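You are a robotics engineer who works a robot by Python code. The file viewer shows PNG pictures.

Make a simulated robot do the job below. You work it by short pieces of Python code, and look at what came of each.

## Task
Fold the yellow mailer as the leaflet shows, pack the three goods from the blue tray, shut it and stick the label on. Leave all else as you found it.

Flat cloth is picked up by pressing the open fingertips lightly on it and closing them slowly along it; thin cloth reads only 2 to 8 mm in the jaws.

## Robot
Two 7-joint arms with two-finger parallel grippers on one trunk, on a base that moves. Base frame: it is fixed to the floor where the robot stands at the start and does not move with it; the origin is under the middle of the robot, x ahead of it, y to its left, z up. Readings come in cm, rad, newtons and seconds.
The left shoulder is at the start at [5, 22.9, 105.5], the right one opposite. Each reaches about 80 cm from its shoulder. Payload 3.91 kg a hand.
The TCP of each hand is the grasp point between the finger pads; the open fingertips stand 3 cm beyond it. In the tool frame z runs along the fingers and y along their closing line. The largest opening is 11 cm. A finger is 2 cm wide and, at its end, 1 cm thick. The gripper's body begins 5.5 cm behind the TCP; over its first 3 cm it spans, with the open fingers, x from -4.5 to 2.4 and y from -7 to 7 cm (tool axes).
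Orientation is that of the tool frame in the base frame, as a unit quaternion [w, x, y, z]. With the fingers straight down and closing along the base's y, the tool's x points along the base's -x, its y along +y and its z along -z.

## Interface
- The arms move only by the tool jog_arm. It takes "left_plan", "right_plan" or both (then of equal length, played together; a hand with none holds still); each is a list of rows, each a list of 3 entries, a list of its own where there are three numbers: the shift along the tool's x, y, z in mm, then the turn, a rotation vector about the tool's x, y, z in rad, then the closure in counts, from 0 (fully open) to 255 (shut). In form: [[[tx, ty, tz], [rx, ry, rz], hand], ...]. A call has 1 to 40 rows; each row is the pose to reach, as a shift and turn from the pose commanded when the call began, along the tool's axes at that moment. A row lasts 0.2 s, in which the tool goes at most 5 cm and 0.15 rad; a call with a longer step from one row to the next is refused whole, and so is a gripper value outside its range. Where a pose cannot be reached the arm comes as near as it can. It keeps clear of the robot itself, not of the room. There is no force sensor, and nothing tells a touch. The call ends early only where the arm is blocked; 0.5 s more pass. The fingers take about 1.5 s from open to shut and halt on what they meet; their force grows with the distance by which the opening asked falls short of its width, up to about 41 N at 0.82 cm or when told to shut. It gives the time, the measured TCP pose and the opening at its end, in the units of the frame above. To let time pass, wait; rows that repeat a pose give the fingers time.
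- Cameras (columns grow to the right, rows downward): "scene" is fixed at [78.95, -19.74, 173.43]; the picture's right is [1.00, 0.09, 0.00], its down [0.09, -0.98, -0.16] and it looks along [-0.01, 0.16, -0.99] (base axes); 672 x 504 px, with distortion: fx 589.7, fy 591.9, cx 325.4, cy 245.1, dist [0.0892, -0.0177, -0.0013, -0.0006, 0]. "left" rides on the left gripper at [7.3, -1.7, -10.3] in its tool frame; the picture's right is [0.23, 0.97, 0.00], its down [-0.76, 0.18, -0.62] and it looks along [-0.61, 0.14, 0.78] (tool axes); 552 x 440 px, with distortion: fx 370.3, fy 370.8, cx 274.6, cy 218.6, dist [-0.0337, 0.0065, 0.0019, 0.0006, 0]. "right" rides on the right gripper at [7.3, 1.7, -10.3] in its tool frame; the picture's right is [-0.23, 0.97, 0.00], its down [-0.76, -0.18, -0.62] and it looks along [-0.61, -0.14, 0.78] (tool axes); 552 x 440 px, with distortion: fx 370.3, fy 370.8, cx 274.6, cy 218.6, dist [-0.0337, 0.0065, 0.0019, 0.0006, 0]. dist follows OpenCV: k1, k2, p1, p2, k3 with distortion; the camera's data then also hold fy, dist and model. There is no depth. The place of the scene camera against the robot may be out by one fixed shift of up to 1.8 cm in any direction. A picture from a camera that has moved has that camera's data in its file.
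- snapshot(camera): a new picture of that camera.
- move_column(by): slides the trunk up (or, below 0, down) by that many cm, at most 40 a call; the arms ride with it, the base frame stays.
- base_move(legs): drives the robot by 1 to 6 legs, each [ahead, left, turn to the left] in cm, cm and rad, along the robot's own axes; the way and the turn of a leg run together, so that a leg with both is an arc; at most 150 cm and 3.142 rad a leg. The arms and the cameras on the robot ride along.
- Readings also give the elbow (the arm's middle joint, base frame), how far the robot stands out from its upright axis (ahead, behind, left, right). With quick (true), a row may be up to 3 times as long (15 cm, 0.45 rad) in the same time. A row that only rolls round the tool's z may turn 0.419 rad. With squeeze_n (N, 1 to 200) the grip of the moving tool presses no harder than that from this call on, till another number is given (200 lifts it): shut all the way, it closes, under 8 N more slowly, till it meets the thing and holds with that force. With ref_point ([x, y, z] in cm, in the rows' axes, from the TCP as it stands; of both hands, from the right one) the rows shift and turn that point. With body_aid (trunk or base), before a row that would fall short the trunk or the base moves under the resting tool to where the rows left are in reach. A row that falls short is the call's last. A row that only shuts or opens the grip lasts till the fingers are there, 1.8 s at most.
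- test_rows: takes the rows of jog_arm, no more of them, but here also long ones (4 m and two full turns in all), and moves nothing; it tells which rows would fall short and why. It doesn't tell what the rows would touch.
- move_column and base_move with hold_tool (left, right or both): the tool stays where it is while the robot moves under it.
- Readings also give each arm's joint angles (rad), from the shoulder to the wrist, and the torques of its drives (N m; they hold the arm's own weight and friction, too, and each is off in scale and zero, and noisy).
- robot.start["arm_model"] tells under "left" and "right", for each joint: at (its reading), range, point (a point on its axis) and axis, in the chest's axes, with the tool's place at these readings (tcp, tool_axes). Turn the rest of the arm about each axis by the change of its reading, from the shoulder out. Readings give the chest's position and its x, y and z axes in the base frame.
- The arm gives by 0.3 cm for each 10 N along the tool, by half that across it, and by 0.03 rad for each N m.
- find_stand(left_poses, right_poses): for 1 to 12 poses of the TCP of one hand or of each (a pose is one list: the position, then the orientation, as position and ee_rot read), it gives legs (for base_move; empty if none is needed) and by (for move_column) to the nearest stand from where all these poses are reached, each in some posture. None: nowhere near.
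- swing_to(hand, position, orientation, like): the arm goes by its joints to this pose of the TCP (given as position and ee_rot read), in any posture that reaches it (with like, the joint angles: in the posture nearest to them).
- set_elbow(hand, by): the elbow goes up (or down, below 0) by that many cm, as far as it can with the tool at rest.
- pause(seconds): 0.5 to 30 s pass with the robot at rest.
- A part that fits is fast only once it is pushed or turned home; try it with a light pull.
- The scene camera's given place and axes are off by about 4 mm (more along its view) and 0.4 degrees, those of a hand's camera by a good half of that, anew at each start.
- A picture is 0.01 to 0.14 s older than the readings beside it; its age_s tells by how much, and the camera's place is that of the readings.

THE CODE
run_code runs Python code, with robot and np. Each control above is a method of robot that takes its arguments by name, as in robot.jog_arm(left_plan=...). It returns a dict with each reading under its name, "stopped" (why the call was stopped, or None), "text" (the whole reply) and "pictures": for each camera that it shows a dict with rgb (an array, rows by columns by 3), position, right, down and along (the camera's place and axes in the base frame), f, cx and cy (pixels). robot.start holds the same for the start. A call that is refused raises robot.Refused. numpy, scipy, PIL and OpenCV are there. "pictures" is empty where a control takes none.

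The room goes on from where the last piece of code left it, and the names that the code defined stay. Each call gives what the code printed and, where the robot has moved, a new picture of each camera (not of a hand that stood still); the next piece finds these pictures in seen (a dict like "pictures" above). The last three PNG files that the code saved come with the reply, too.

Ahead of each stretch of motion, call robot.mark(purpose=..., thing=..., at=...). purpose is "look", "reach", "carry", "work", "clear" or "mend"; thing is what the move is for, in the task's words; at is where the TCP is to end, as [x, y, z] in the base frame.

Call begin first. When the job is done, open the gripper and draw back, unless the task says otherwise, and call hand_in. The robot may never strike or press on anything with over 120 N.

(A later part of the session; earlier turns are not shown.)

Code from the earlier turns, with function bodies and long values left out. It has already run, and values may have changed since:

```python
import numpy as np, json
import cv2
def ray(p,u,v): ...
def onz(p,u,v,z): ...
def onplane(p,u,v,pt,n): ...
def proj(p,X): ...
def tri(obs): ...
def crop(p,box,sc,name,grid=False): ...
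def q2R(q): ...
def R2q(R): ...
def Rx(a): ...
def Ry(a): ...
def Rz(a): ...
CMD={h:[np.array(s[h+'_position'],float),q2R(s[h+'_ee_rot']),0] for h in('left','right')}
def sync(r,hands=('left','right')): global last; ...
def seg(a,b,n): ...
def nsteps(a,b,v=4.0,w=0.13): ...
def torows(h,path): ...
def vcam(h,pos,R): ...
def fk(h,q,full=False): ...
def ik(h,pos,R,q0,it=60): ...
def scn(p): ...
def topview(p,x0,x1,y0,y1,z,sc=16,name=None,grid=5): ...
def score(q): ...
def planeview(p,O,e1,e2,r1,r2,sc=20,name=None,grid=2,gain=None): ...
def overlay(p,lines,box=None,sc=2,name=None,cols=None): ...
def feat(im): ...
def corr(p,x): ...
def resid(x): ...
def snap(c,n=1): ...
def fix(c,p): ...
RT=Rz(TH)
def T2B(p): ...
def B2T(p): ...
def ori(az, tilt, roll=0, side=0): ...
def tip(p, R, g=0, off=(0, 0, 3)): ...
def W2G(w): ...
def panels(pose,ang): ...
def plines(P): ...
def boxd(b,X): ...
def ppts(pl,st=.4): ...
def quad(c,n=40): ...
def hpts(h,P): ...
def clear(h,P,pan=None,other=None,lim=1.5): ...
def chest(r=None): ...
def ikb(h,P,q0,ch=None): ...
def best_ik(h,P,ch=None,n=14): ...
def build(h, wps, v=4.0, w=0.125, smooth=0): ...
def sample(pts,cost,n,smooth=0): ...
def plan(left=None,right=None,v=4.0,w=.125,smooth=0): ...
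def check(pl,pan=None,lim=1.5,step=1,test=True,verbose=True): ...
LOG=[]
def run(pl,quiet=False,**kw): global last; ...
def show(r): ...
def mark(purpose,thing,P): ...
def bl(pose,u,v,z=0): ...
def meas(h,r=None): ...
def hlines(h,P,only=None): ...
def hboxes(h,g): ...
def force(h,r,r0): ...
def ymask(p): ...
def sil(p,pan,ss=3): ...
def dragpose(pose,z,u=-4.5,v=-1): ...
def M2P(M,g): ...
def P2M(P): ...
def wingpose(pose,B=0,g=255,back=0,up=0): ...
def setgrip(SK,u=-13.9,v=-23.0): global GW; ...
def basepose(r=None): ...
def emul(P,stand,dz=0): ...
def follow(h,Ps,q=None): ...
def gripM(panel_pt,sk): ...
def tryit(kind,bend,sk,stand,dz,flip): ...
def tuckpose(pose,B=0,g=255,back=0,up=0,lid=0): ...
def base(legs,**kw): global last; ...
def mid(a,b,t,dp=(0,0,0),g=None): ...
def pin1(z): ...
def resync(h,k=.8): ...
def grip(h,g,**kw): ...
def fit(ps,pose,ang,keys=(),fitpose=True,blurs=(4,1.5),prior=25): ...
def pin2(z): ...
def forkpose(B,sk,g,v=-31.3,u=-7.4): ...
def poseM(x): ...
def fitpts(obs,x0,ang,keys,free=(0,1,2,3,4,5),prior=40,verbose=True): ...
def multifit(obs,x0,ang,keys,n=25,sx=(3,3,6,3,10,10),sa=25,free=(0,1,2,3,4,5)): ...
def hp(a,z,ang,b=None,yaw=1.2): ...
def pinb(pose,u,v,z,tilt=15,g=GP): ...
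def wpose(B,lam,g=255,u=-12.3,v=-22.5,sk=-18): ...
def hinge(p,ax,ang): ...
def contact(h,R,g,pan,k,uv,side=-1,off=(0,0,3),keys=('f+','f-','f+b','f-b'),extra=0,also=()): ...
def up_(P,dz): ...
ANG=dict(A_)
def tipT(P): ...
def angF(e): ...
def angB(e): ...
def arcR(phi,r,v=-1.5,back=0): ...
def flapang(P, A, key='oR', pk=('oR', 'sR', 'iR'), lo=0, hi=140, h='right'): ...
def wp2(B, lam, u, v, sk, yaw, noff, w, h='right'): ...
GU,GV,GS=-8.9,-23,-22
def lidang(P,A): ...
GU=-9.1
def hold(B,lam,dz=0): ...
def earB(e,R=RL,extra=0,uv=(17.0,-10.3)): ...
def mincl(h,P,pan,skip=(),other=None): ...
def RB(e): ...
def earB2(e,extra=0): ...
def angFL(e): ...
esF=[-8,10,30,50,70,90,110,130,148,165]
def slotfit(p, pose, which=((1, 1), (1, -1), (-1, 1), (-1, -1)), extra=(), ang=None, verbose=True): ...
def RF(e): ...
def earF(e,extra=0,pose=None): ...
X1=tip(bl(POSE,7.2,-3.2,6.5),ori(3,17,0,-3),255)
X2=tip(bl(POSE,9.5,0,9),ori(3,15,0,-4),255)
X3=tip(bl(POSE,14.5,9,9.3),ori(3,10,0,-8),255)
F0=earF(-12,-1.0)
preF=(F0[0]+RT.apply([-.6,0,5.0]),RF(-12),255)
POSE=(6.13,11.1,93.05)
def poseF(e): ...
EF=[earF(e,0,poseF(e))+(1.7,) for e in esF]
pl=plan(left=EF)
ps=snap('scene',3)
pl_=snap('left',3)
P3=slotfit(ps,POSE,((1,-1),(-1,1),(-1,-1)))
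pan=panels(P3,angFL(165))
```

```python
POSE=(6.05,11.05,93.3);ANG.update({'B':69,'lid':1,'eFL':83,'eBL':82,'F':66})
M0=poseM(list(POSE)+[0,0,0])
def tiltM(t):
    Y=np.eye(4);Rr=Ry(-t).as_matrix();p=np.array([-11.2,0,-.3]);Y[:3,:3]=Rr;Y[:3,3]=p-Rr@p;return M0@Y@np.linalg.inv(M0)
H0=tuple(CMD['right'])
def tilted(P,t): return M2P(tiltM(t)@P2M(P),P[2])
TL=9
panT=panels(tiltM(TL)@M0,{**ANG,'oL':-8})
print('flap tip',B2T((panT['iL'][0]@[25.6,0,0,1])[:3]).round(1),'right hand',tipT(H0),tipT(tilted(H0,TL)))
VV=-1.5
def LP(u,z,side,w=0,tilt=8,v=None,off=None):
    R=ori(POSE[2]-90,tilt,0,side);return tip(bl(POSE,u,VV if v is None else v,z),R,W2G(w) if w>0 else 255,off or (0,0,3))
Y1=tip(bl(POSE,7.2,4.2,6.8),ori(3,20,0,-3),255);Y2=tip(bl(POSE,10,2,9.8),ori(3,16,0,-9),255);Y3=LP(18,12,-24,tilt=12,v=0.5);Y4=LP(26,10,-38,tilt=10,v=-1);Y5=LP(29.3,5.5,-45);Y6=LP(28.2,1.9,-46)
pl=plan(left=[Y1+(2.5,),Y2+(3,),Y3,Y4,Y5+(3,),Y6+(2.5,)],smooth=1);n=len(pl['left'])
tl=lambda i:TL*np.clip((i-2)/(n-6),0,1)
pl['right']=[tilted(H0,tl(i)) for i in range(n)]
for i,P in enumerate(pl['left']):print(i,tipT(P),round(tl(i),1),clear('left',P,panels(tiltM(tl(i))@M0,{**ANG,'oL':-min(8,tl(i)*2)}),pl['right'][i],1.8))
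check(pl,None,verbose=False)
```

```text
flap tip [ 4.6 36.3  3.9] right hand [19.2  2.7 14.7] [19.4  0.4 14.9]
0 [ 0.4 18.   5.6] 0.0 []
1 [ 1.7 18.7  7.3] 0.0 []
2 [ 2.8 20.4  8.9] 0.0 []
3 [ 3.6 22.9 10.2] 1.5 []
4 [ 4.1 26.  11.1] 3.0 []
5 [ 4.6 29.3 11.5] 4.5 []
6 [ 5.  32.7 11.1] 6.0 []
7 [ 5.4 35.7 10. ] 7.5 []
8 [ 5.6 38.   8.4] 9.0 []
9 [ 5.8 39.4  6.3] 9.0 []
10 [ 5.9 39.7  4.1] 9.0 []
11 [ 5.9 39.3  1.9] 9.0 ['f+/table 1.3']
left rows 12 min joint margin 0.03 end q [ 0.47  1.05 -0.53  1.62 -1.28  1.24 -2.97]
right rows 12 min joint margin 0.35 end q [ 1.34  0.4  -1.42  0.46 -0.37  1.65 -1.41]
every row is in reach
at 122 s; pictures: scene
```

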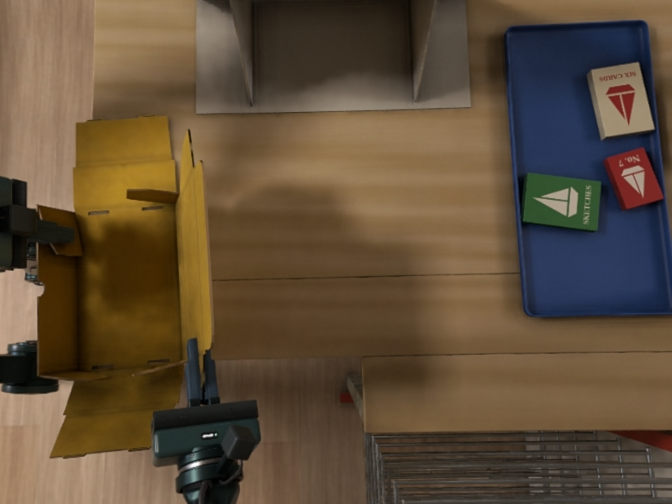

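```python
def LP(u,z,side,w=0,tilt=8,v=None,off=None,roll=0):
    R=ori(POSE[2]-90,tilt,roll,side);return tip(bl(POSE,u,VV if v is None else v,z),R,W2G(w) if w>0 else 255,off or (0,0,3))
for sd,tl_,rl in[(-46,8,25),(-46,8,-25),(-38,8,0),(-38,8,25),(-38,8,-25),(-40,20,0),(-42,8,40),(-42,8,-40)]:
    Ws=[Y1,Y2,LP(18,12,sd/2,tilt=12,v=.5,roll=rl/2),LP(26,10,sd*.8,tilt=tl_,roll=rl*.8),LP(28.2,1.9,sd,tilt=tl_,roll=rl),LP(23,1.9,sd,tilt=tl_,roll=rl),LP(20,8,sd*.8,tilt=tl_,roll=rl*.6),LP(12.5,11.5,-22),LP(9.5,7,0)]
    f=follow('left',Ws);print(sd,tl_,rl,mincl('left',Ws[4],panT,('iL',)));[print('   ',x[0],x[2]) for x in f[3:]]
```

```text
-46 8 25 (1.1, 'f+/table')
    [ 0.77  1.11 -0.67  1.81 -1.38  1.33 -2.97] 0.001
    [ 0.1   0.91 -0.02  1.82 -1.63  1.41 -2.97] 0.37
    [ 0.18  0.74 -0.06  1.82 -1.75  1.48 -2.97] 0.451
    [ 0.59  0.79 -0.4   1.86 -1.69  1.53 -2.75] 0.12
    [ 0.9   0.55 -0.66  1.9  -1.93  1.78 -2.14] 0.0
    [ 1.03  0.35 -0.96  1.76 -2.18  1.96 -2.  ] 0.0
-46 8 -25 (1.3, 'f+/table')
    [ 1.64  1.24 -1.77  1.81 -1.05  1.   -2.41] 0.0
    [ 1.38  1.23 -1.78  1.62 -0.77  0.88 -2.78] 0.0
    [ 1.41  1.16 -1.81  1.7  -0.84  0.77 -2.64] 0.0
    [ 1.65  1.11 -1.86  1.86 -1.13  0.84 -2.35] 0.0
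    [ 1.84  0.8  -1.89  1.9  -1.37  0.99 -2.08] 0.0
    [ 1.86  0.42 -2.01  1.76 -1.5   1.19 -1.79] 0.0
-38 8 0 (1.4, 'f+/table')
    [ 1.7   1.21 -1.81  1.85 -1.18  1.03 -2.62] 0.0
    [ 1.38  1.24 -1.72  1.7  -1.03  0.89 -2.97] 0.001
    [ 1.4   1.15 -1.74  1.77 -1.12  0.8  -2.8 ] 0.0
    [ 1.61  1.08 -1.76  1.89 -1.3   0.95 -2.44] 0.0
    [ 1.74  0.82 -1.77  1.9  -1.43  1.06 -2.06] 0.0
    [ 1.78  0.45 -1.9   1.76 -1.57  1.27 -1.79] 0.0
-38 8 25 (1.3, 'f+/table')
    [ 1.71  1.21 -1.81  1.85 -1.18  1.03 -2.97] 0.0
    [ 0.47  1.2  -0.61  1.84 -1.49  1.12 -2.97] 0.249
    [ 0.68  1.1  -0.84  1.83 -1.51  1.09 -2.97] 0.182
    [ 0.91  0.98 -0.87  1.89 -1.59  1.32 -2.65] 0.0
    [ 1.11  0.72 -0.97  1.9  -1.76  1.54 -2.08] 0.0
    [ 1.23  0.45 -1.22  1.76 -1.98  1.77 -1.89] 0.0
-38 8 -25 (1.4, 'f+/table')
    [ 1.7   1.21 -1.8   1.85 -1.18  1.03 -2.27] 0.0
    [ 1.47  1.23 -1.83  1.7  -0.98  0.86 -2.56] 0.0
    [ 1.49  1.14 -1.86  1.77 -1.07  0.77 -2.39] 0.0
    [ 1.69  1.07 -1.86  1.89 -1.26  0.9  -2.19] 0.0
    [ 1.81  0.8  -1.85  1.9  -1.39  1.01 -2.07] 0.0
    [ 1.84  0.43 -1.98  1.76 -1.52  1.21 -1.79] 0.0
-40 20 0 (1.2, 'f+/table')
    [ 1.69  1.32 -1.82  1.99 -1.32  0.83 -2.65] 0.0
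    [ 0.37  1.16 -0.52  1.81 -1.4   0.99 -2.97] 0.001
    [ 0.44  1.06 -0.6   1.88 -1.57  0.99 -2.79] 0.0
    [ 0.67  1.01 -0.66  2.03 -1.77  1.21 -2.43] 0.0
    [ 1.02  0.66 -0.84  1.9  -1.82  1.63 -2.1 ] 0.0
    [ 1.14  0.41 -1.11  1.76 -2.06  1.85 -1.93] 0.0
-42 8 40 (1.2, 'f+/table')
    [ 0.71  1.14 -0.61  1.9  -1.48  1.36 -2.97] 0.15
    [ 1.21  1.27 -1.53  2.01 -1.61  0.75 -2.97] 0.346
    [ 1.11  1.18 -1.4   1.98 -1.6   0.8  -2.97] 0.291
    [ 0.79  0.95 -0.73  1.88 -1.59  1.35 -2.85] 0.183
    [ 1.05  0.68 -0.88  1.9  -1.8   1.6  -2.09] 0.0
    [ 1.17  0.43 -1.15  1.76 -2.04  1.83 -1.92] 0.0
-42 8 -40 (1.2, 'f+/table')
    [ 1.67  1.23 -1.79  1.83 -1.12  1.01 -2.13] 0.0
    [ 1.43  1.23 -1.81  1.66 -0.87  0.86 -2.41] 0.0
    [ 1.45  1.15 -1.84  1.74 -0.95  0.76 -2.26] 0.0
    [ 1.67  1.09 -1.85  1.88 -1.2   0.88 -2.11] 0.0
    [ 1.81  0.81 -1.85  1.9  -1.39  1.01 -2.07] 0.002
    [ 1.84  0.43 -1.97  1.76 -1.52  1.21 -1.79] 0.0
at 122 s; pictures: none, as the robot has not moved
```

```python
Y3=LP(18,12,-22,tilt=12,v=0.5,roll=-15);Y4=LP(26,10,-36,tilt=10,v=-1,roll=-25);Y5=LP(29.3,5.5,-43,roll=-30);Y6=LP(28.2,2.0,-44,roll=-30)
pl=plan(left=[Y1+(2.5,),Y2+(3,),Y3,Y4,Y5+(3,),Y6+(2.5,)],smooth=1);n=len(pl['left'])
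tl=lambda i:TL*np.clip((i-2)/(n-6),0,1)
pl['right']=[tilted(H0,tl(i)) for i in range(n)]
for i,P in enumerate(pl['left']):
    c=clear('left',P,panels(tiltM(tl(i))@M0,{**ANG,'oL':-min(8,tl(i)*2)}),pl['right'][i],1.8)
    if c:print(i,tipT(P),c)
check(pl,None,verbose=False)
mark('reach','left side flap of the yellow mailer',pl['left'][-1])
r=run(pl)
ps=snap('scene',3);pl_=snap('left',3)
overlay(ps,plines(panT),(0,60,330,420),3,'a.png')
overlay(pl_,plines(panT),None,1.8,'b.png')
```

```text
12 [ 5.9 39.3  2. ] ['f+/table 1.3']
left rows 13 min joint margin 0.36 end q [ 1.42  1.23 -1.81  1.64 -0.81  0.87 -2.64]
right rows 13 min joint margin 0.35 end q [ 1.34  0.4  -1.42  0.46 -0.37  1.65 -1.41]
every row is in reach
t 126.1 stopped None chest [2.43, -17.34, 117.32]
left tipT [ 5.9  39.34  1.97] errT [-0.03  0.04 -0.03] 0.004 w 0.0 q [ 1.44  1.23 -1.83  1.64 -0.81  0.87 -2.64] tau [7.45, 2.75, 7.98, -0.23, 0.62, -0.05, 0.03]
right tipT [19.56  0.41 14.73] errT [ 0.2   0.06 -0.13] 0.01 w 0.22 q [ 1.34  0.38 -1.42  0.41 -0.38  1.68 -1.41] tau [17.96, -0.72, 3.43, 1.08, 1.16, 0.35, 0.0]
at 126 s; pictures: scene, right, left, a.png, b.png
```

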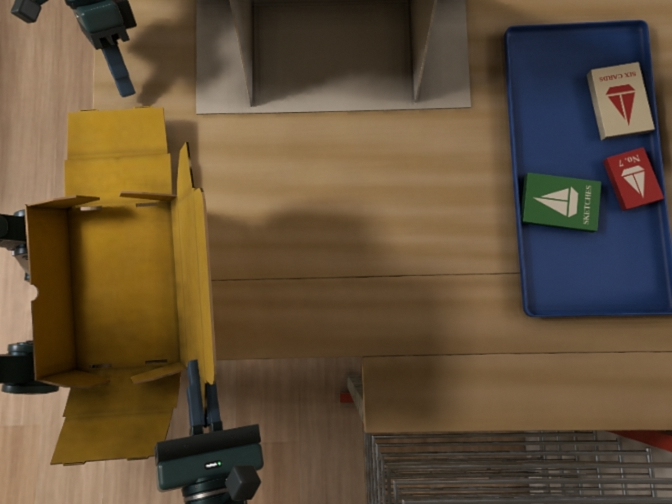

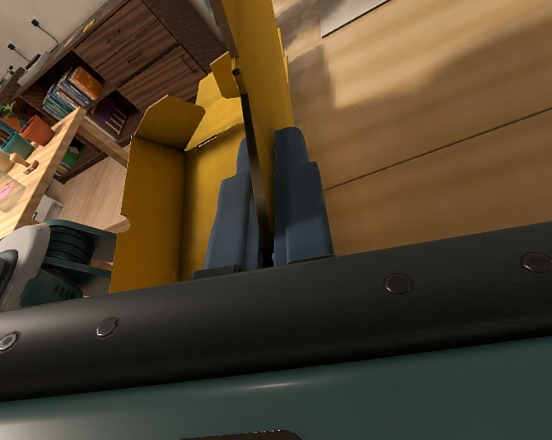

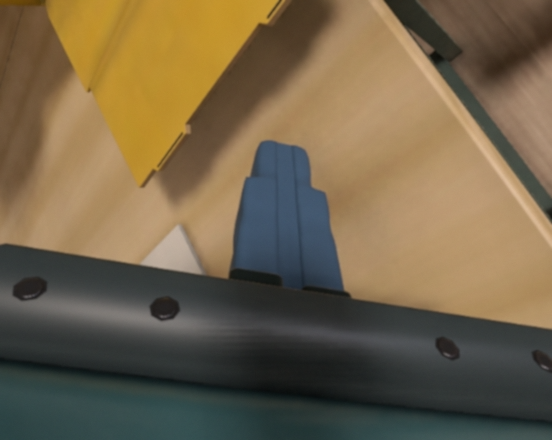

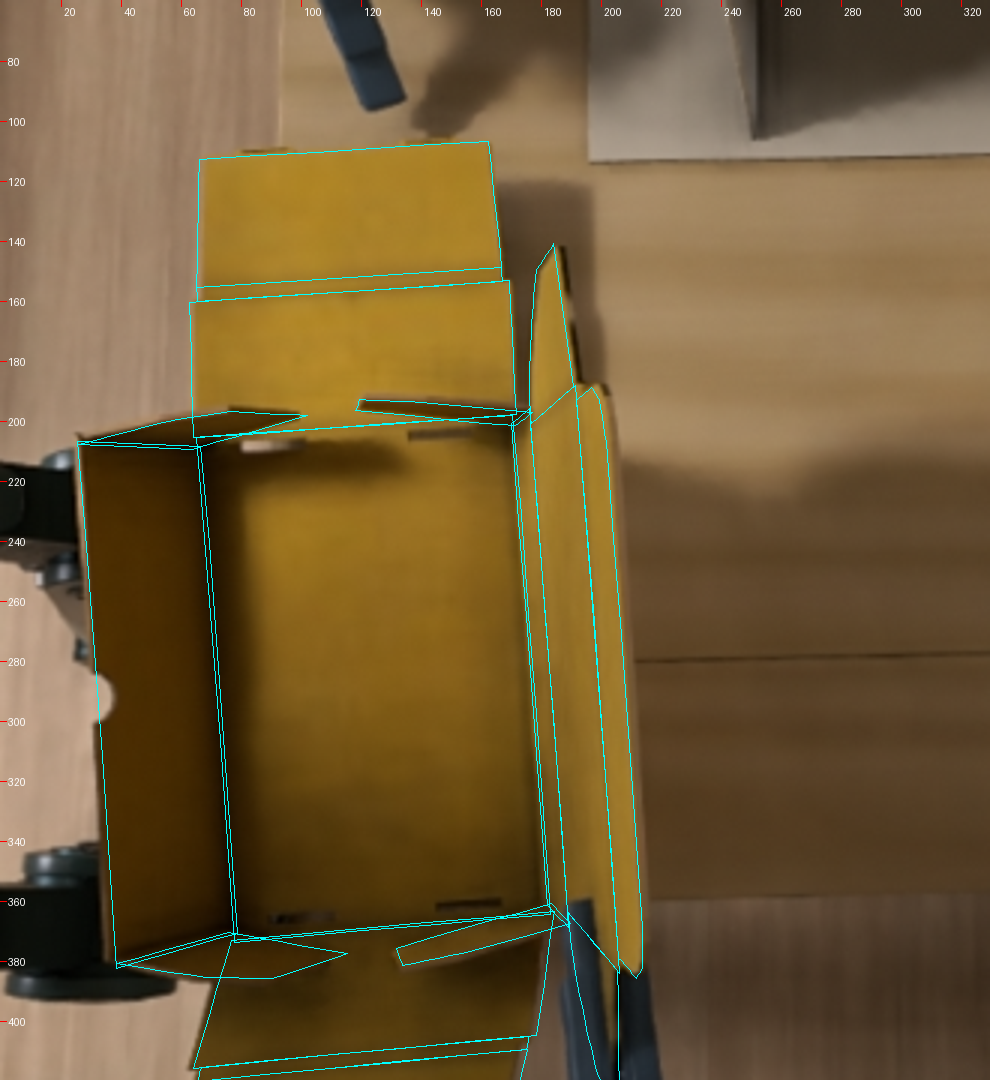

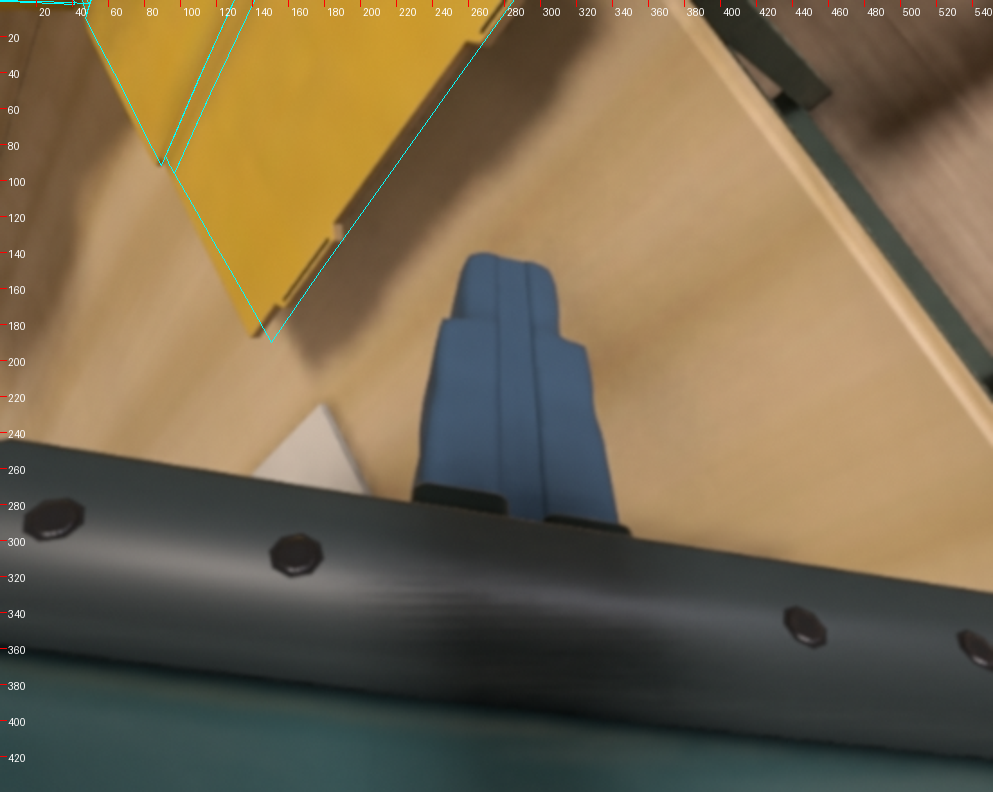

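```python
def holdat(pose,B,lam,dz=0): return up_(M2P(panels(pose,{'B':B,'lid':lam})['wR'][0]@gripM([GU,GV,-.15],GS),255),dz)
H1=holdat((7.5,11.29,92.7),90,-4,.08)
def angL(beta,o=92): return {**ANG,'oL':o,'sL':beta/2,'iL':beta/2,'eFL':95,'eBL':95,'B':77,'lid':9,'F':70}
def rollP(h,pose,A,sd,side,w,roll=0,rr=4.7,v=-1.5,tilt=8,extra=0):
    k=1 if sd=='L' else -1
    R=ori(pose[2]-90,tilt,roll,side)
    return contact(h,R,W2G(w) if w>0 else 255,panels(pose,A),'i'+sd,(k*(19.25+rr),v),off=(0,-k*(w/2+.5),3),keys=('f-','f-b') if k>0 else ('f+','f+b'),extra=extra)
def arcL(ph,r=11.3,bk=1.2): c,s=np.cos(np.radians(ph)),np.sin(np.radians(ph));return (11.95+r*c+bk*s,r*s-bk*c)
W=[LP(25.5,1.9,-44,roll=-30)+(2.5,),LP(23.3,2.6,-44,roll=-30)+(2,)]
for ph,sd,rl in((32,-44,-30),(45,-42,-28),(58,-39,-25),(70,-36,-22),(82,-32,-18)):W.append(LP(*arcL(ph),sd,roll=rl)+(2.2,))
bs=[(0,-28,.8,-14),(20,-22,2,-8),(40,-15,3.3,-3),(60,-8,4.6,0),(82,0,5.7,0)]
for b_,sd,w,rl in bs:W.append(rollP('left',POSE,angL(b_),'L',sd,w,rl)+(1.5,))
pl=plan(left=W,smooth=0);n=len(pl['left']);Ht=tuple(CMD['right'])
fr=lambda i:np.clip((i-1)/5,0,1)
pl['right']=[tilted(mid(H0,H1,np.clip((i-3)/6,0,1)),TL*(1-fr(i))) for i in range(n)]
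for i,P in enumerate(pl['left']):print(i,tipT(P),int(P[2]),tipT(pl['right'][i]),clear('left',P,{k:x for k,x in panels(tiltM(TL*(1-fr(i)))@M0,angL(0)).items() if k not in('oL','sL','iL')},pl['right'][i],1.5))
for (b_,sd,w,rl),P in zip(bs,W[-5:]):print(b_,clear('left',P[:3],panels(POSE,angL(b_)),None,1.5))
check(pl,None,verbose=False)
```

```text
0 [ 6.1 36.9  1.9] 255 [19.4  0.4 14.9] ['f+/table 1.3']
1 [ 6.2 35.1  2.4] 255 [19.4  0.4 14.9] []
2 [ 6.2 33.8  3.8] 255 [19.3  0.8 14.9] []
3 [ 6.3 32.9  5.6] 255 [19.3  1.3 14.9] []
4 [ 6.4 31.8  7.2] 255 [18.7  1.8 14.9] []
5 [ 6.4 30.4  8.6] 255 [18.2  2.2 15. ] []
6 [ 6.5 28.9  9.7] 255 [17.6  2.7 15. ] []
7 [ 6.6 27.1 10.5] 255 [17.   2.6 15.1] []
8 [ 6.7 25.5 11.1] 251 [16.5  2.6 15.2] []
9 [ 6.6 24.3 11.4] 237 [16.   2.6 15.3] []
10 [ 6.7 23.2 11.2] 217 [16.   2.6 15.3] []
11 [ 6.8 22.4 10.8] 194 [16.   2.6 15.3] []
12 [ 6.9 21.7 10. ] 170 [16.   2.6 15.3] []
13 [ 7.  21.3  9. ] 144 [16.   2.6 15.3] []
14 [ 7.  21.1  7.7] 123 [16.   2.6 15.3] []
0 ['f-/iL 0.3']
20 ['f-/iL 0.2']
40 ['f-/iL 0.3']
60 ['f-/iL 0.3']
82 ['f-/iL 0.3']
left rows 15 min joint margin 0.42 end q [ 1.9   0.43 -2.03  1.78 -1.47  1.17 -1.8 ]
right rows 15 min joint margin 0.36 end q [ 1.36  0.7  -1.45  1.14 -0.52  1.2  -1.43]
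every row is in reach
at 126 s; pictures: scene
```

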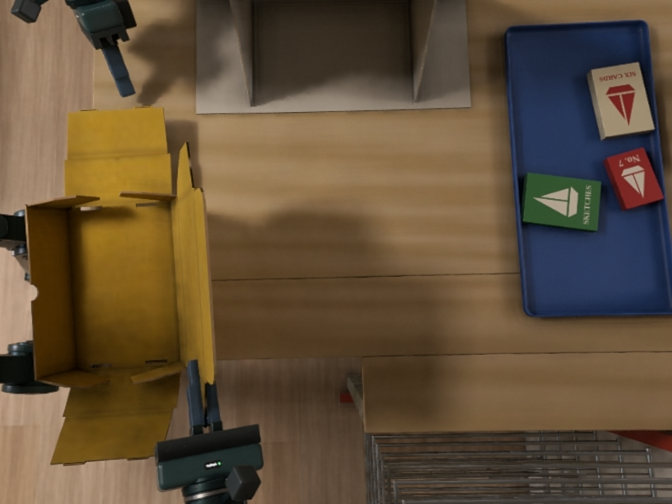

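```python
PL=pl
mark('work','left side wall of the yellow mailer',PL['left'][10])
r=run({h:PL[h][:11] for h in PL})
ps=snap('scene',3);pl_=snap('left',3);pr=snap('right',3)
P3=slotfit(ps,POSE,((-1,1),(-1,-1),(1,-1),(1,1)));print(P3)
pan=panels(POSE,angL(18))
overlay(ps,plines(pan),(0,100,300,420),3.2,'a.png')
overlay(pl_,plines(pan),None,1.8,'b.png')
overlay(pr,plines(pan),None,1.8,'c.png')
```

```text
t 128.8 stopped None chest [2.2, -17.41, 117.53]
left tipT [ 6.7  23.38 11.1 ] errT [-0.01  0.12 -0.12] 0.008 w 1.62 q [ 1.85  0.8  -1.92  1.91 -1.36  0.94 -1.92] tau [8.35, -1.47, 8.76, -0.68, 0.23, -0.4, -0.12]
right tipT [15.96  2.66 15.24] errT [ 0.03  0.08 -0.11] 0.007 w 0.22 q [ 1.36  0.69 -1.44  1.12 -0.53  1.22 -1.43] tau [16.05, -1.25, 5.56, 2.01, 1.0, -0.36, 0.13]
(-1, 1) 0.72 -11.18 4.68
(-1, -1) 0.36 -11.08 -2.88
(1, -1) 0.13 11.97 -4.67
(1, 1) 0.56 11.38 3.93
(5.7, 11.0, 91.4)
at 129 s; pictures: scene, right, left, a.png, b.png, c.png
```

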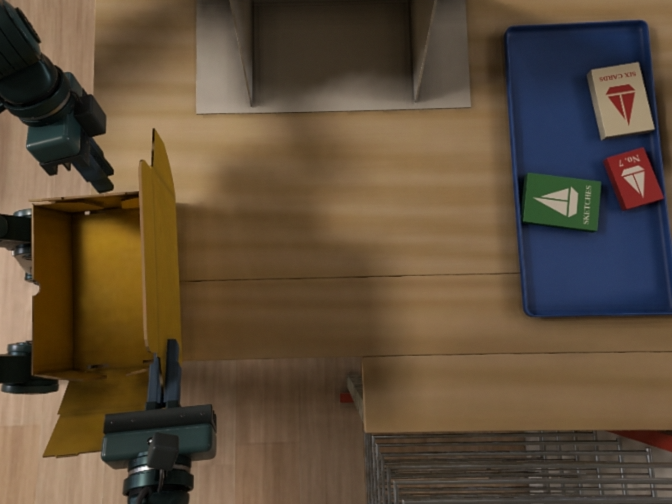

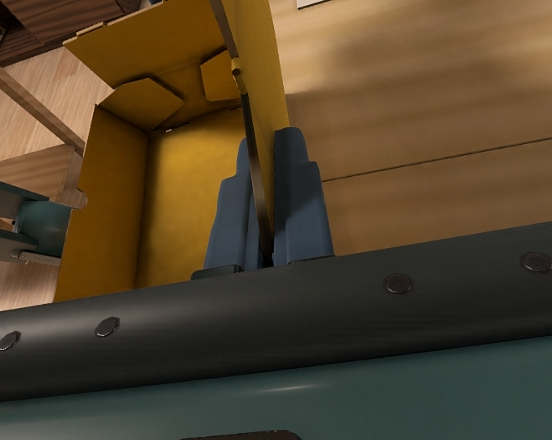

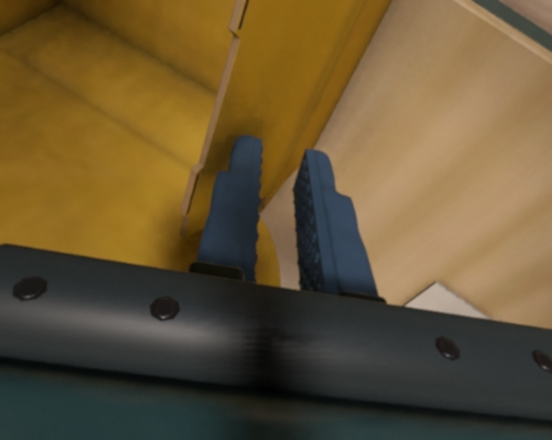

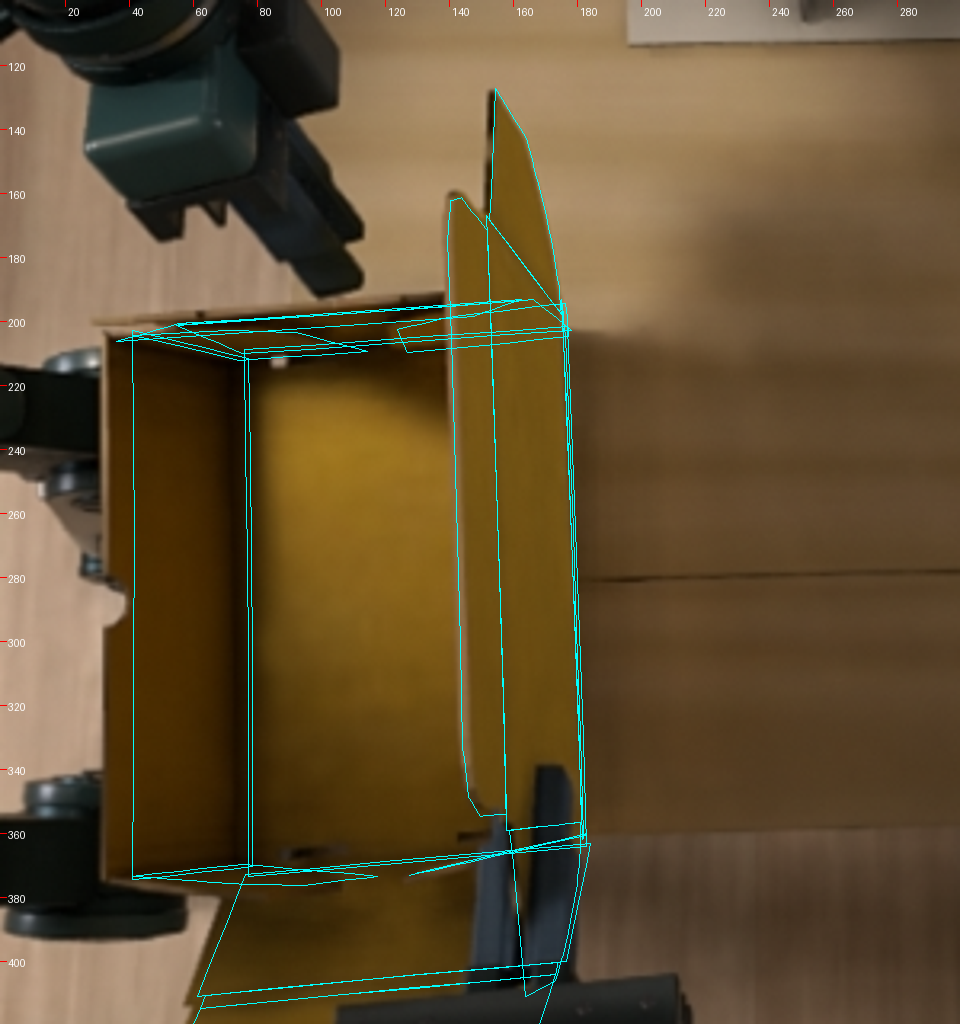

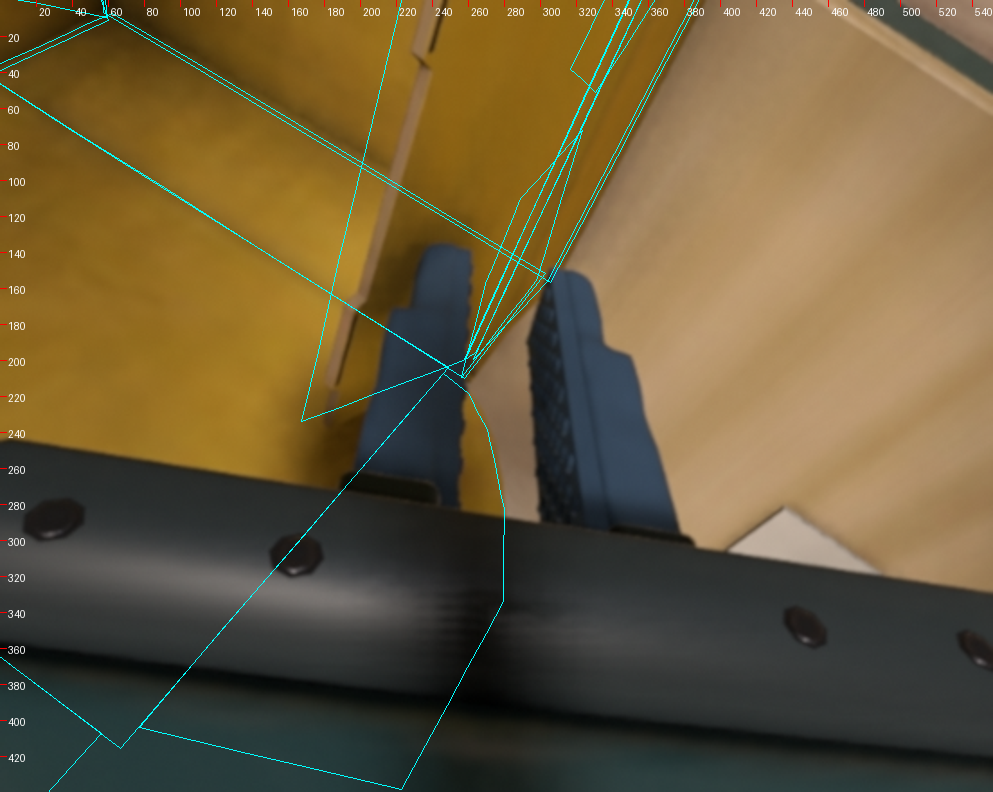

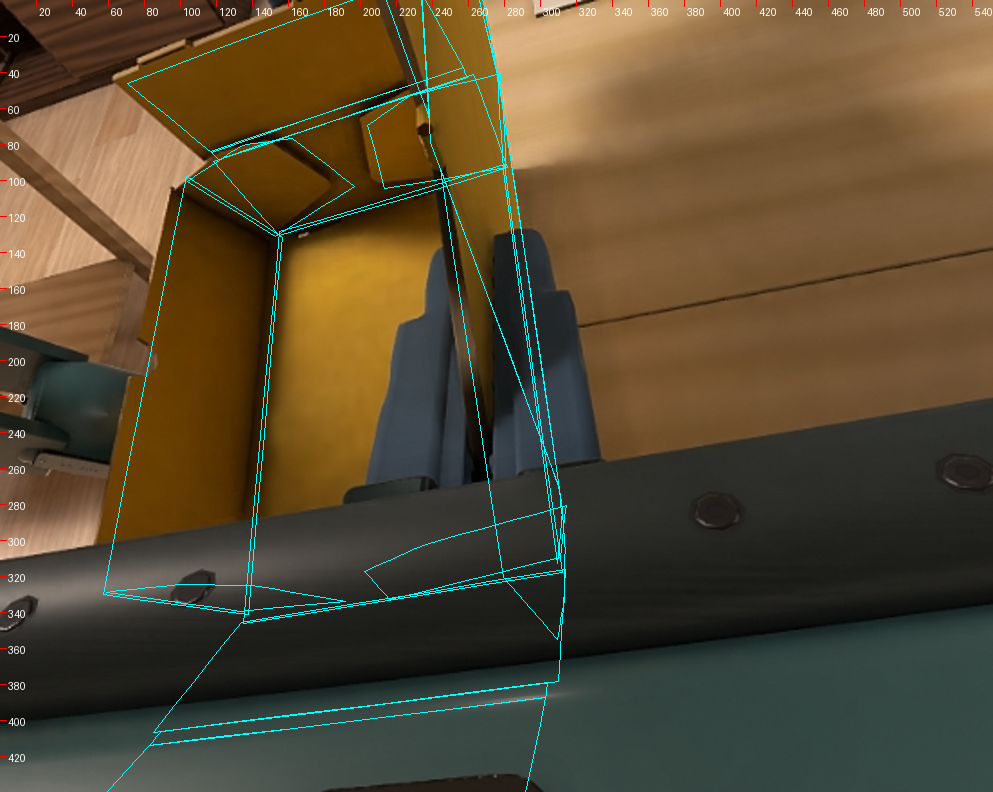

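```python
crop(pr,(50,0,290,160),5,'a.png',True)
crop(ps,(20,180,200,400),5,'b.png',True)
```

```text
at 129 s; pictures: a.png, b.png
```

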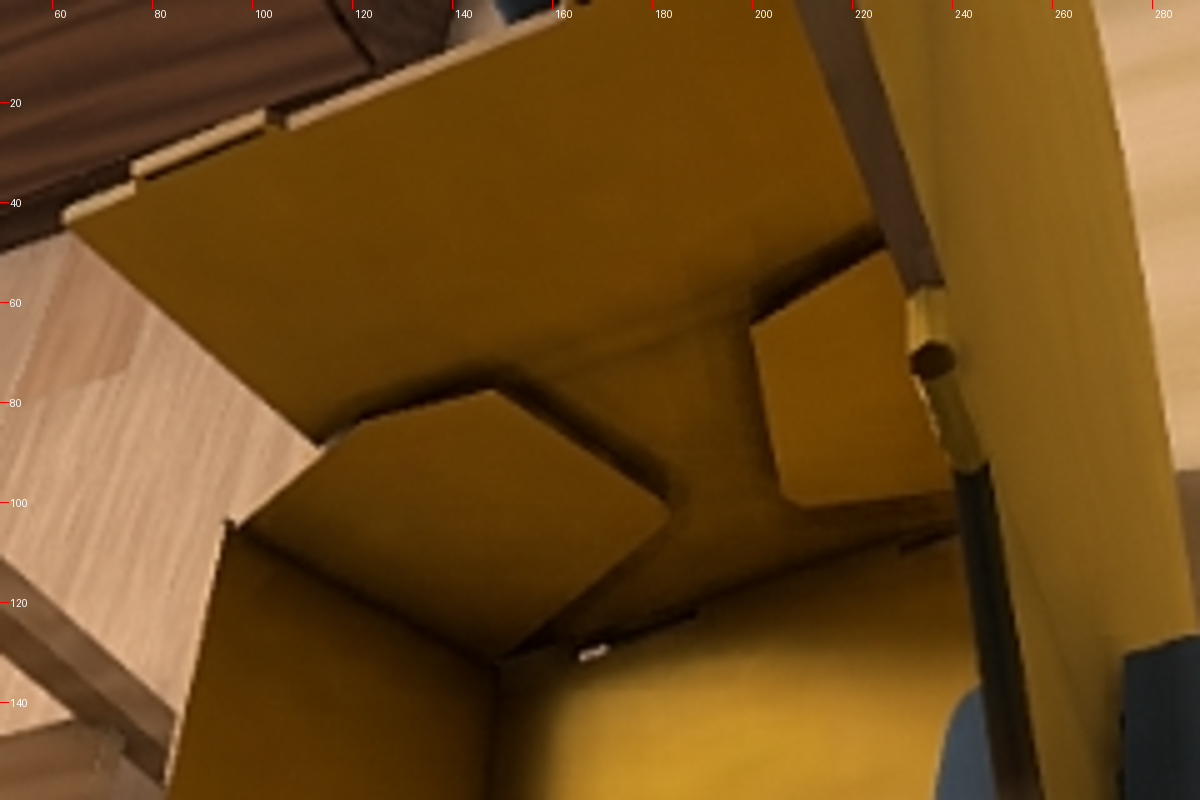

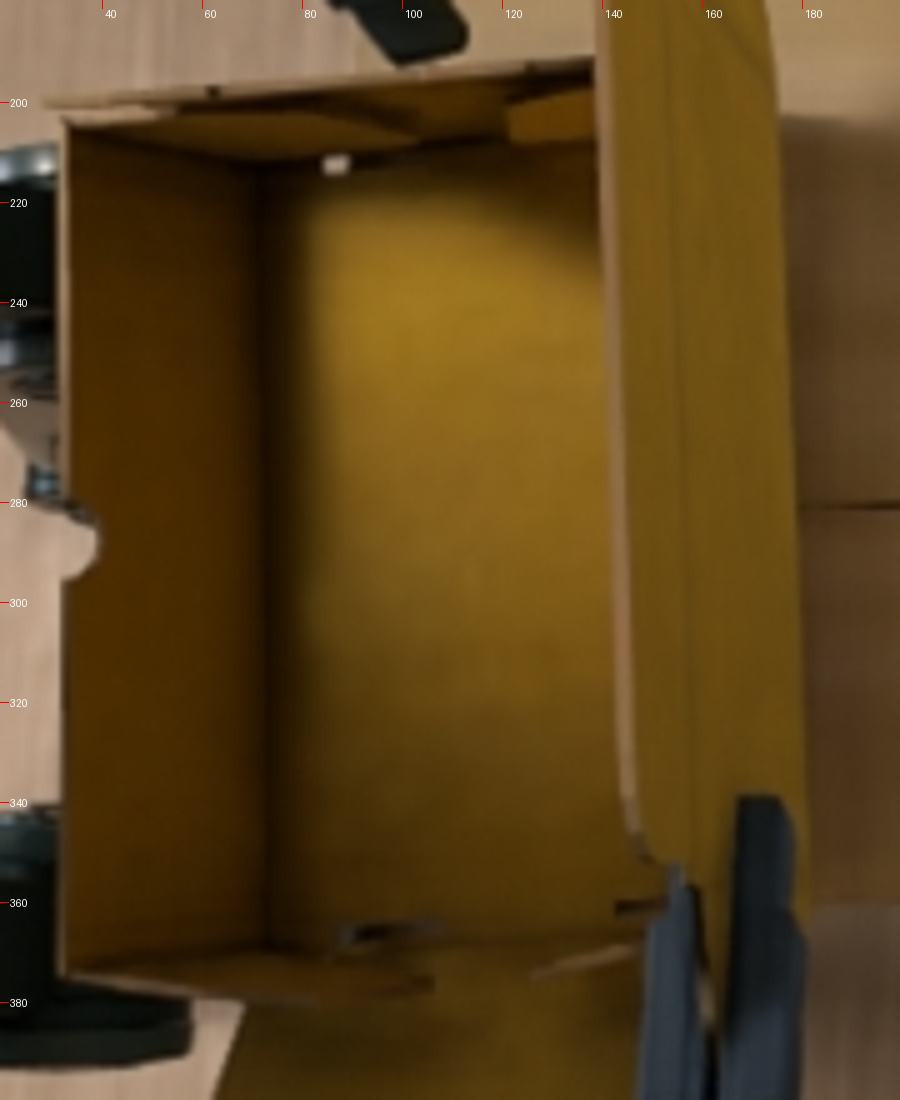

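```python
def cp(box,sc): return lambda x,y:(box[0]+x/sc-.5,box[1]+y/sc-.5)
c=cp((50,0),5);s=cp((20,180),5)
obs=[(pr,'iL',(25.6,6.9,0),c(66,224)),(pr,'eFL',(18.65,12.2,0),c(493,390)),(pr,'eFL',(16.2,13.5,0),c(360,422)),(pr,'eFL',(18.65,7.8,0),c(673,510)),(pr,'F',(11.55,14,0),c(232,527)),(pr,'base',(11.55,7.25,0),c(500,663)),
(pr,'eBL',(18.65,-12.2,0),c(752,326)),(pr,'eBL',(18.65,-7.8,0),c(783,505)),(pr,'base',(11.3,5.5,0),c(580,657)),(pr,'base',(11.3,2.4,0),c(697,612)),(pr,'base',(11.3,-2.4,0),c(900,549)),
(ps,'iL',(25.6,6.9,-.15),s(45,104)),(ps,'F',(11.55,14,-.15),s(65,122)),(ps,'F',(-11.55,14,-.15),s(62,975)),(ps,'base',(11.3,5.5,0),s(323,166)),(ps,'base',(-11.3,5.5,0),s(340,936)),(ps,'base',(-11.3,-2.4,0),s(615,909)),(ps,'base',(-11.55,7.25,0),s(272,948))]
x,a=fitpts(obs,POSE,angL(12),['oL','iL','eFL','eBL','F','B'],free=(0,1,2))
x,a=fitpts(obs,POSE,angL(12),['oL','iL','eFL','eBL','F','B'],free=(0,1,2,3,4,5))
```

```text
[ 5.39 11.11 93.68  0.    0.    0.  ] {'B': 72.3, 'lid': 9.0, 'tuck': 0.0, 'F': 65.4, 'eFR': 82.0, 'eFL': 95.7, 'eBR': 82.0, 'oR': 45.2, 'sR': 3.0, 'iR': 3.0, 'eBL': 94.3, 'oL': 91.3, 'sL': 6.0, 'iL': 9.5} 
res [0.9 0.7 0.8 1.4 3.3 0.8 0.3 0.3 2.2 0.1 0.3 1.1 0.8 0.6 0.6 1.  1.1 1.4]
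[ 5.28 11.18 93.35 -0.28 -0.67 -0.61] {'B': 71.4, 'lid': 9.0, 'tuck': 0.0, 'F': 65.2, 'eFR': 82.0, 'eFL': 93.9, 'eBR': 82.0, 'oR': 45.2, 'sR': 3.0, 'iR': 3.0, 'eBL': 93.9, 'oL': 93.0, 'sL': 6.0, 'iL': 3.9} 
res [0.2 0.7 0.1 1.3 1.3 1.8 0.1 0.2 1.1 0.7 0.8 0.5 0.7 0.3 1.  0.6 0.5 0.6]
at 129 s; pictures: none, as the robot has not moved
```

```python
POSE=(5.35,11.12,93.5);ANG.update({'B':72,'lid':14,'F':65.3})
def angL(beta,o=92): return {**ANG,'oL':o,'sL':beta/2,'iL':beta/2,'eFL':95,'eBL':95}
bs=[(28,-19,2.5,-6),(42,-14,3.4,-3),(56,-9,4.3,0),(70,-4,5.1,0),(84,0,5.8,0)]
W=[rollP('left',POSE,angL(b_),'L',sd,w,rl,v=-2.0)+(1.0,) for b_,sd,w,rl in bs]
pl=plan(left=W)
for i,P in enumerate(pl['left']):print(i,tipT(P),int(P[2]),clear('left',P,{k:x for k,x in panels(POSE,angL(60)).items() if k not in('iL',)},CMD['right'],1.2))
mark('work','left inner wall of the yellow mailer',pl['left'][-1])
r=run(pl)
ps=snap('scene',3);pl_=snap('left',3);pr=snap('right',3)
pan=panels(POSE,angL(84))
overlay(ps,plines(pan),(0,100,300,420),3.2,'a.png')
overlay(pl_,plines(pan),None,1.8,'b.png')
crop(pr,(50,0,290,160),5,'c.png',True)
```

```text
0 [ 6.6 22.6 10.9] 199 []
1 [ 6.6 22.1 10.5] 182 []
2 [ 6.7 21.7  9.9] 164 []
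3 [ 6.8 21.4  9.2] 148 []
4 [ 6.8 21.2  8.4] 133 []
5 [ 6.7 21.2  7.6] 121 []
t 130.3 stopped None chest [2.31, -17.44, 117.47]
left tipT [ 6.84 21.04  7.98] errT [ 0.09 -0.11  0.43] 0.015 w 5.83 q [ 1.89  0.45 -2.01  1.78 -1.49  1.18 -1.79] tau [6.85, 1.05, 3.41, -0.02, 0.27, 0.58, -0.13]
right tipT [16.    2.64 15.22] errT [ 0.08  0.07 -0.11] 0.011 w 0.22 q [ 1.36  0.69 -1.44  1.12 -0.53  1.22 -1.43] tau [18.09, -0.67, 7.64, 0.82, 1.42, -0.57, 0.01]
at 130 s; pictures: scene, left, a.png, b.png, c.png
```

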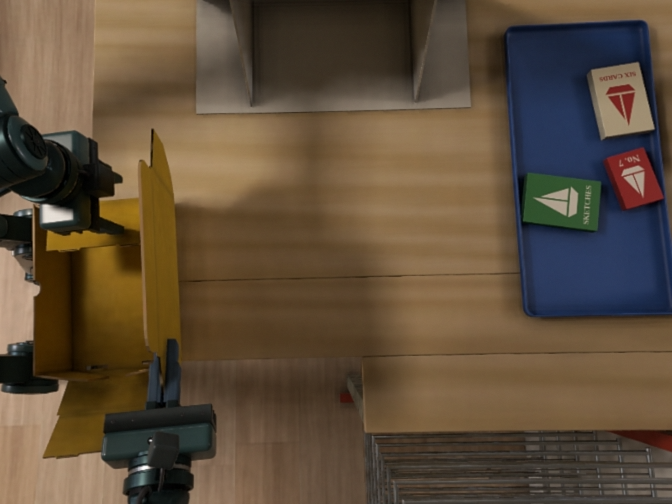

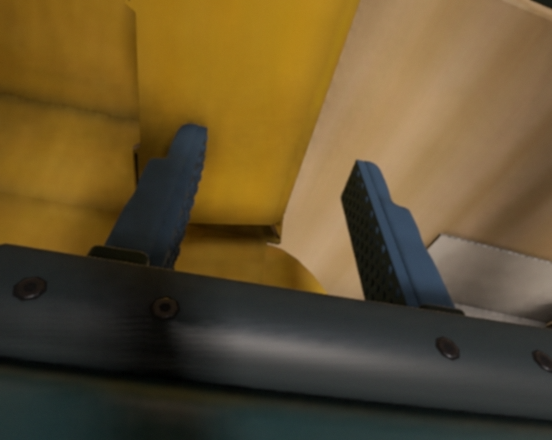

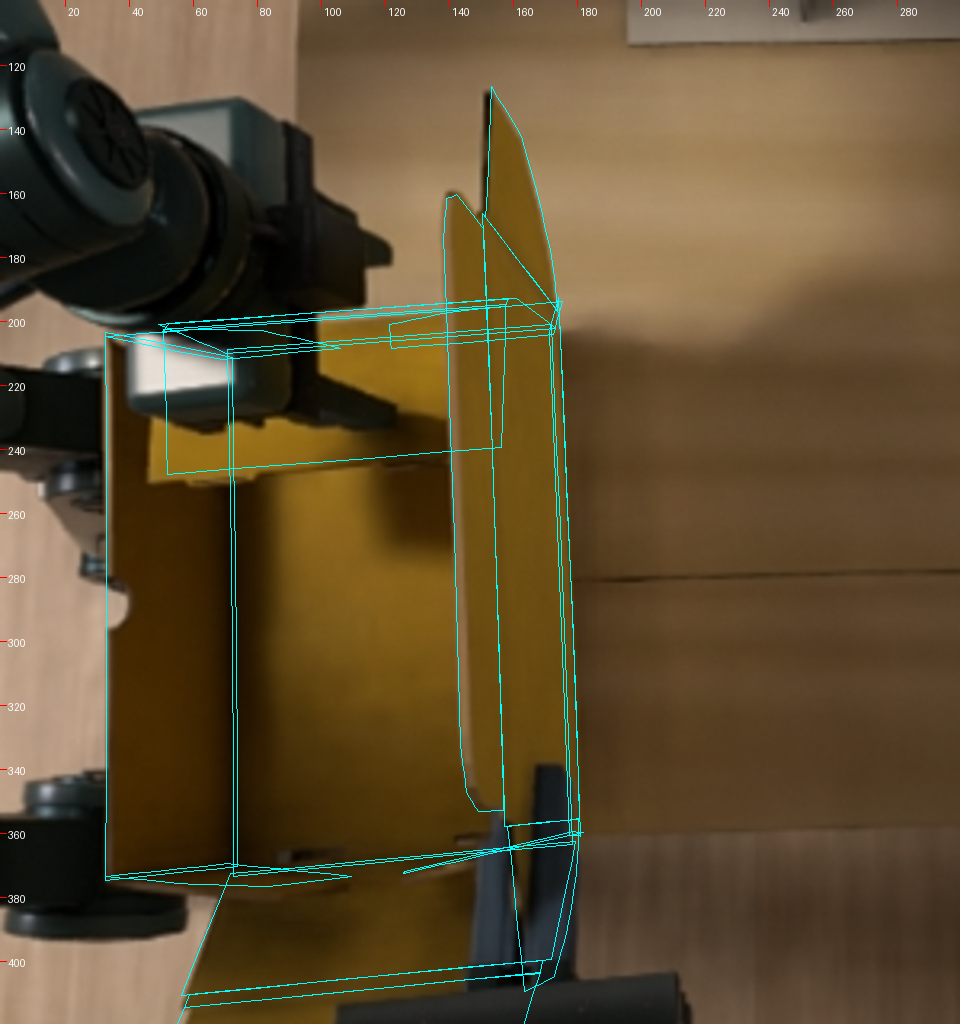

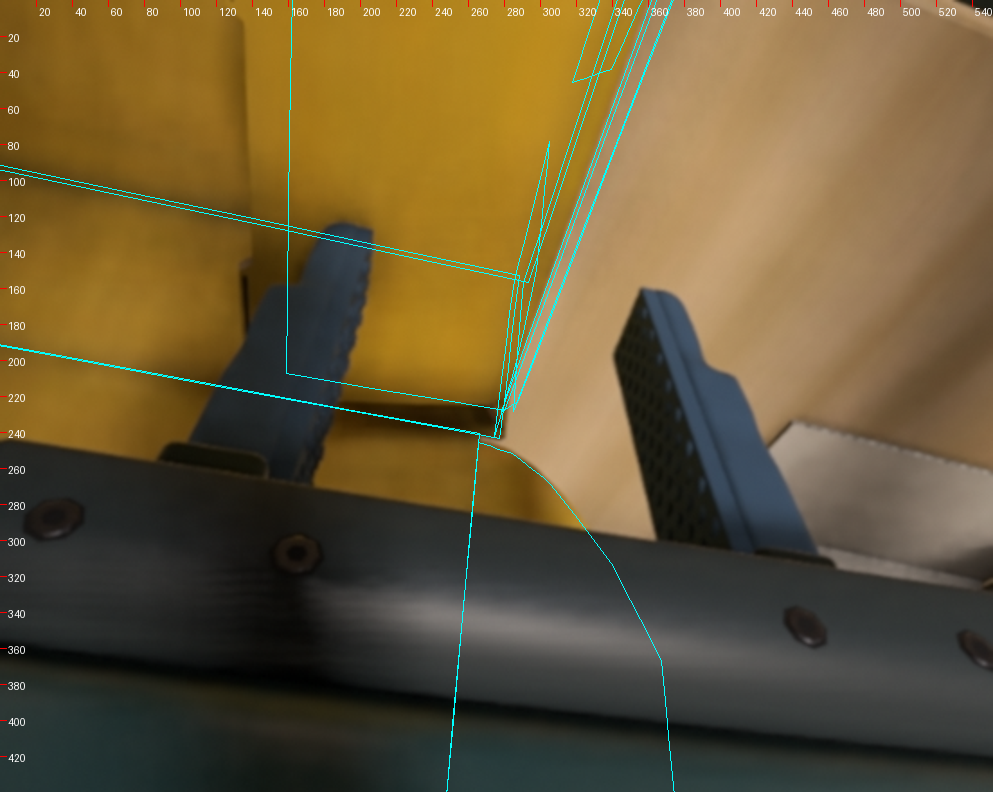

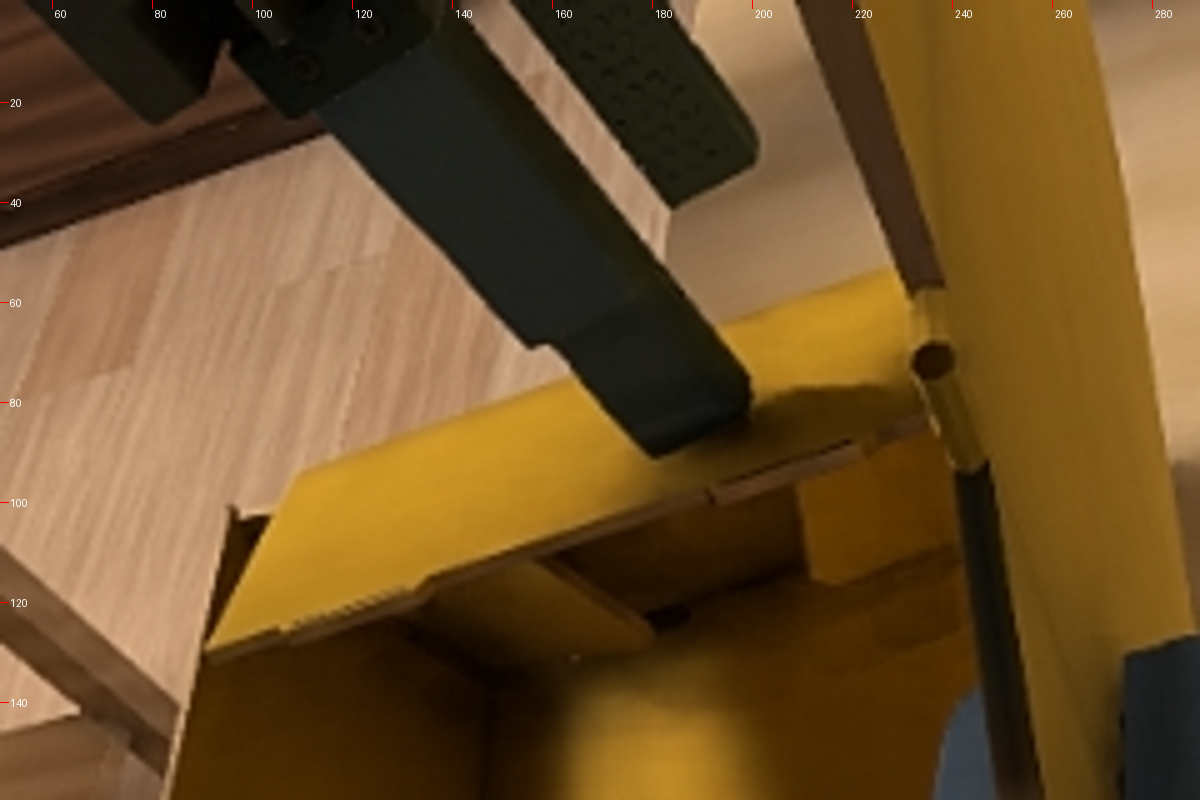

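```python
g=lambda p,k=1.0,gam=.6:{**p,'rgb':(255*np.clip(p['rgb']/255*k,0,1)**gam).astype(np.uint8)}
crop(g(pr,1.3),(80,60,260,150),7,'a.png',True)
crop(g(pl_,1.0,.9),(100,0,400,280),4,'b.png',True)
crop(g(ps,1.1),(20,180,200,400),5,'c.png',True)
print(force('left',r,LOG[-2]), force('right',r,LOG[-2]))
```

```text
[-2.   9.3 -4.3] [ 2.8 -1.   3.5]
at 130 s; pictures: a.png, b.png, c.png
```

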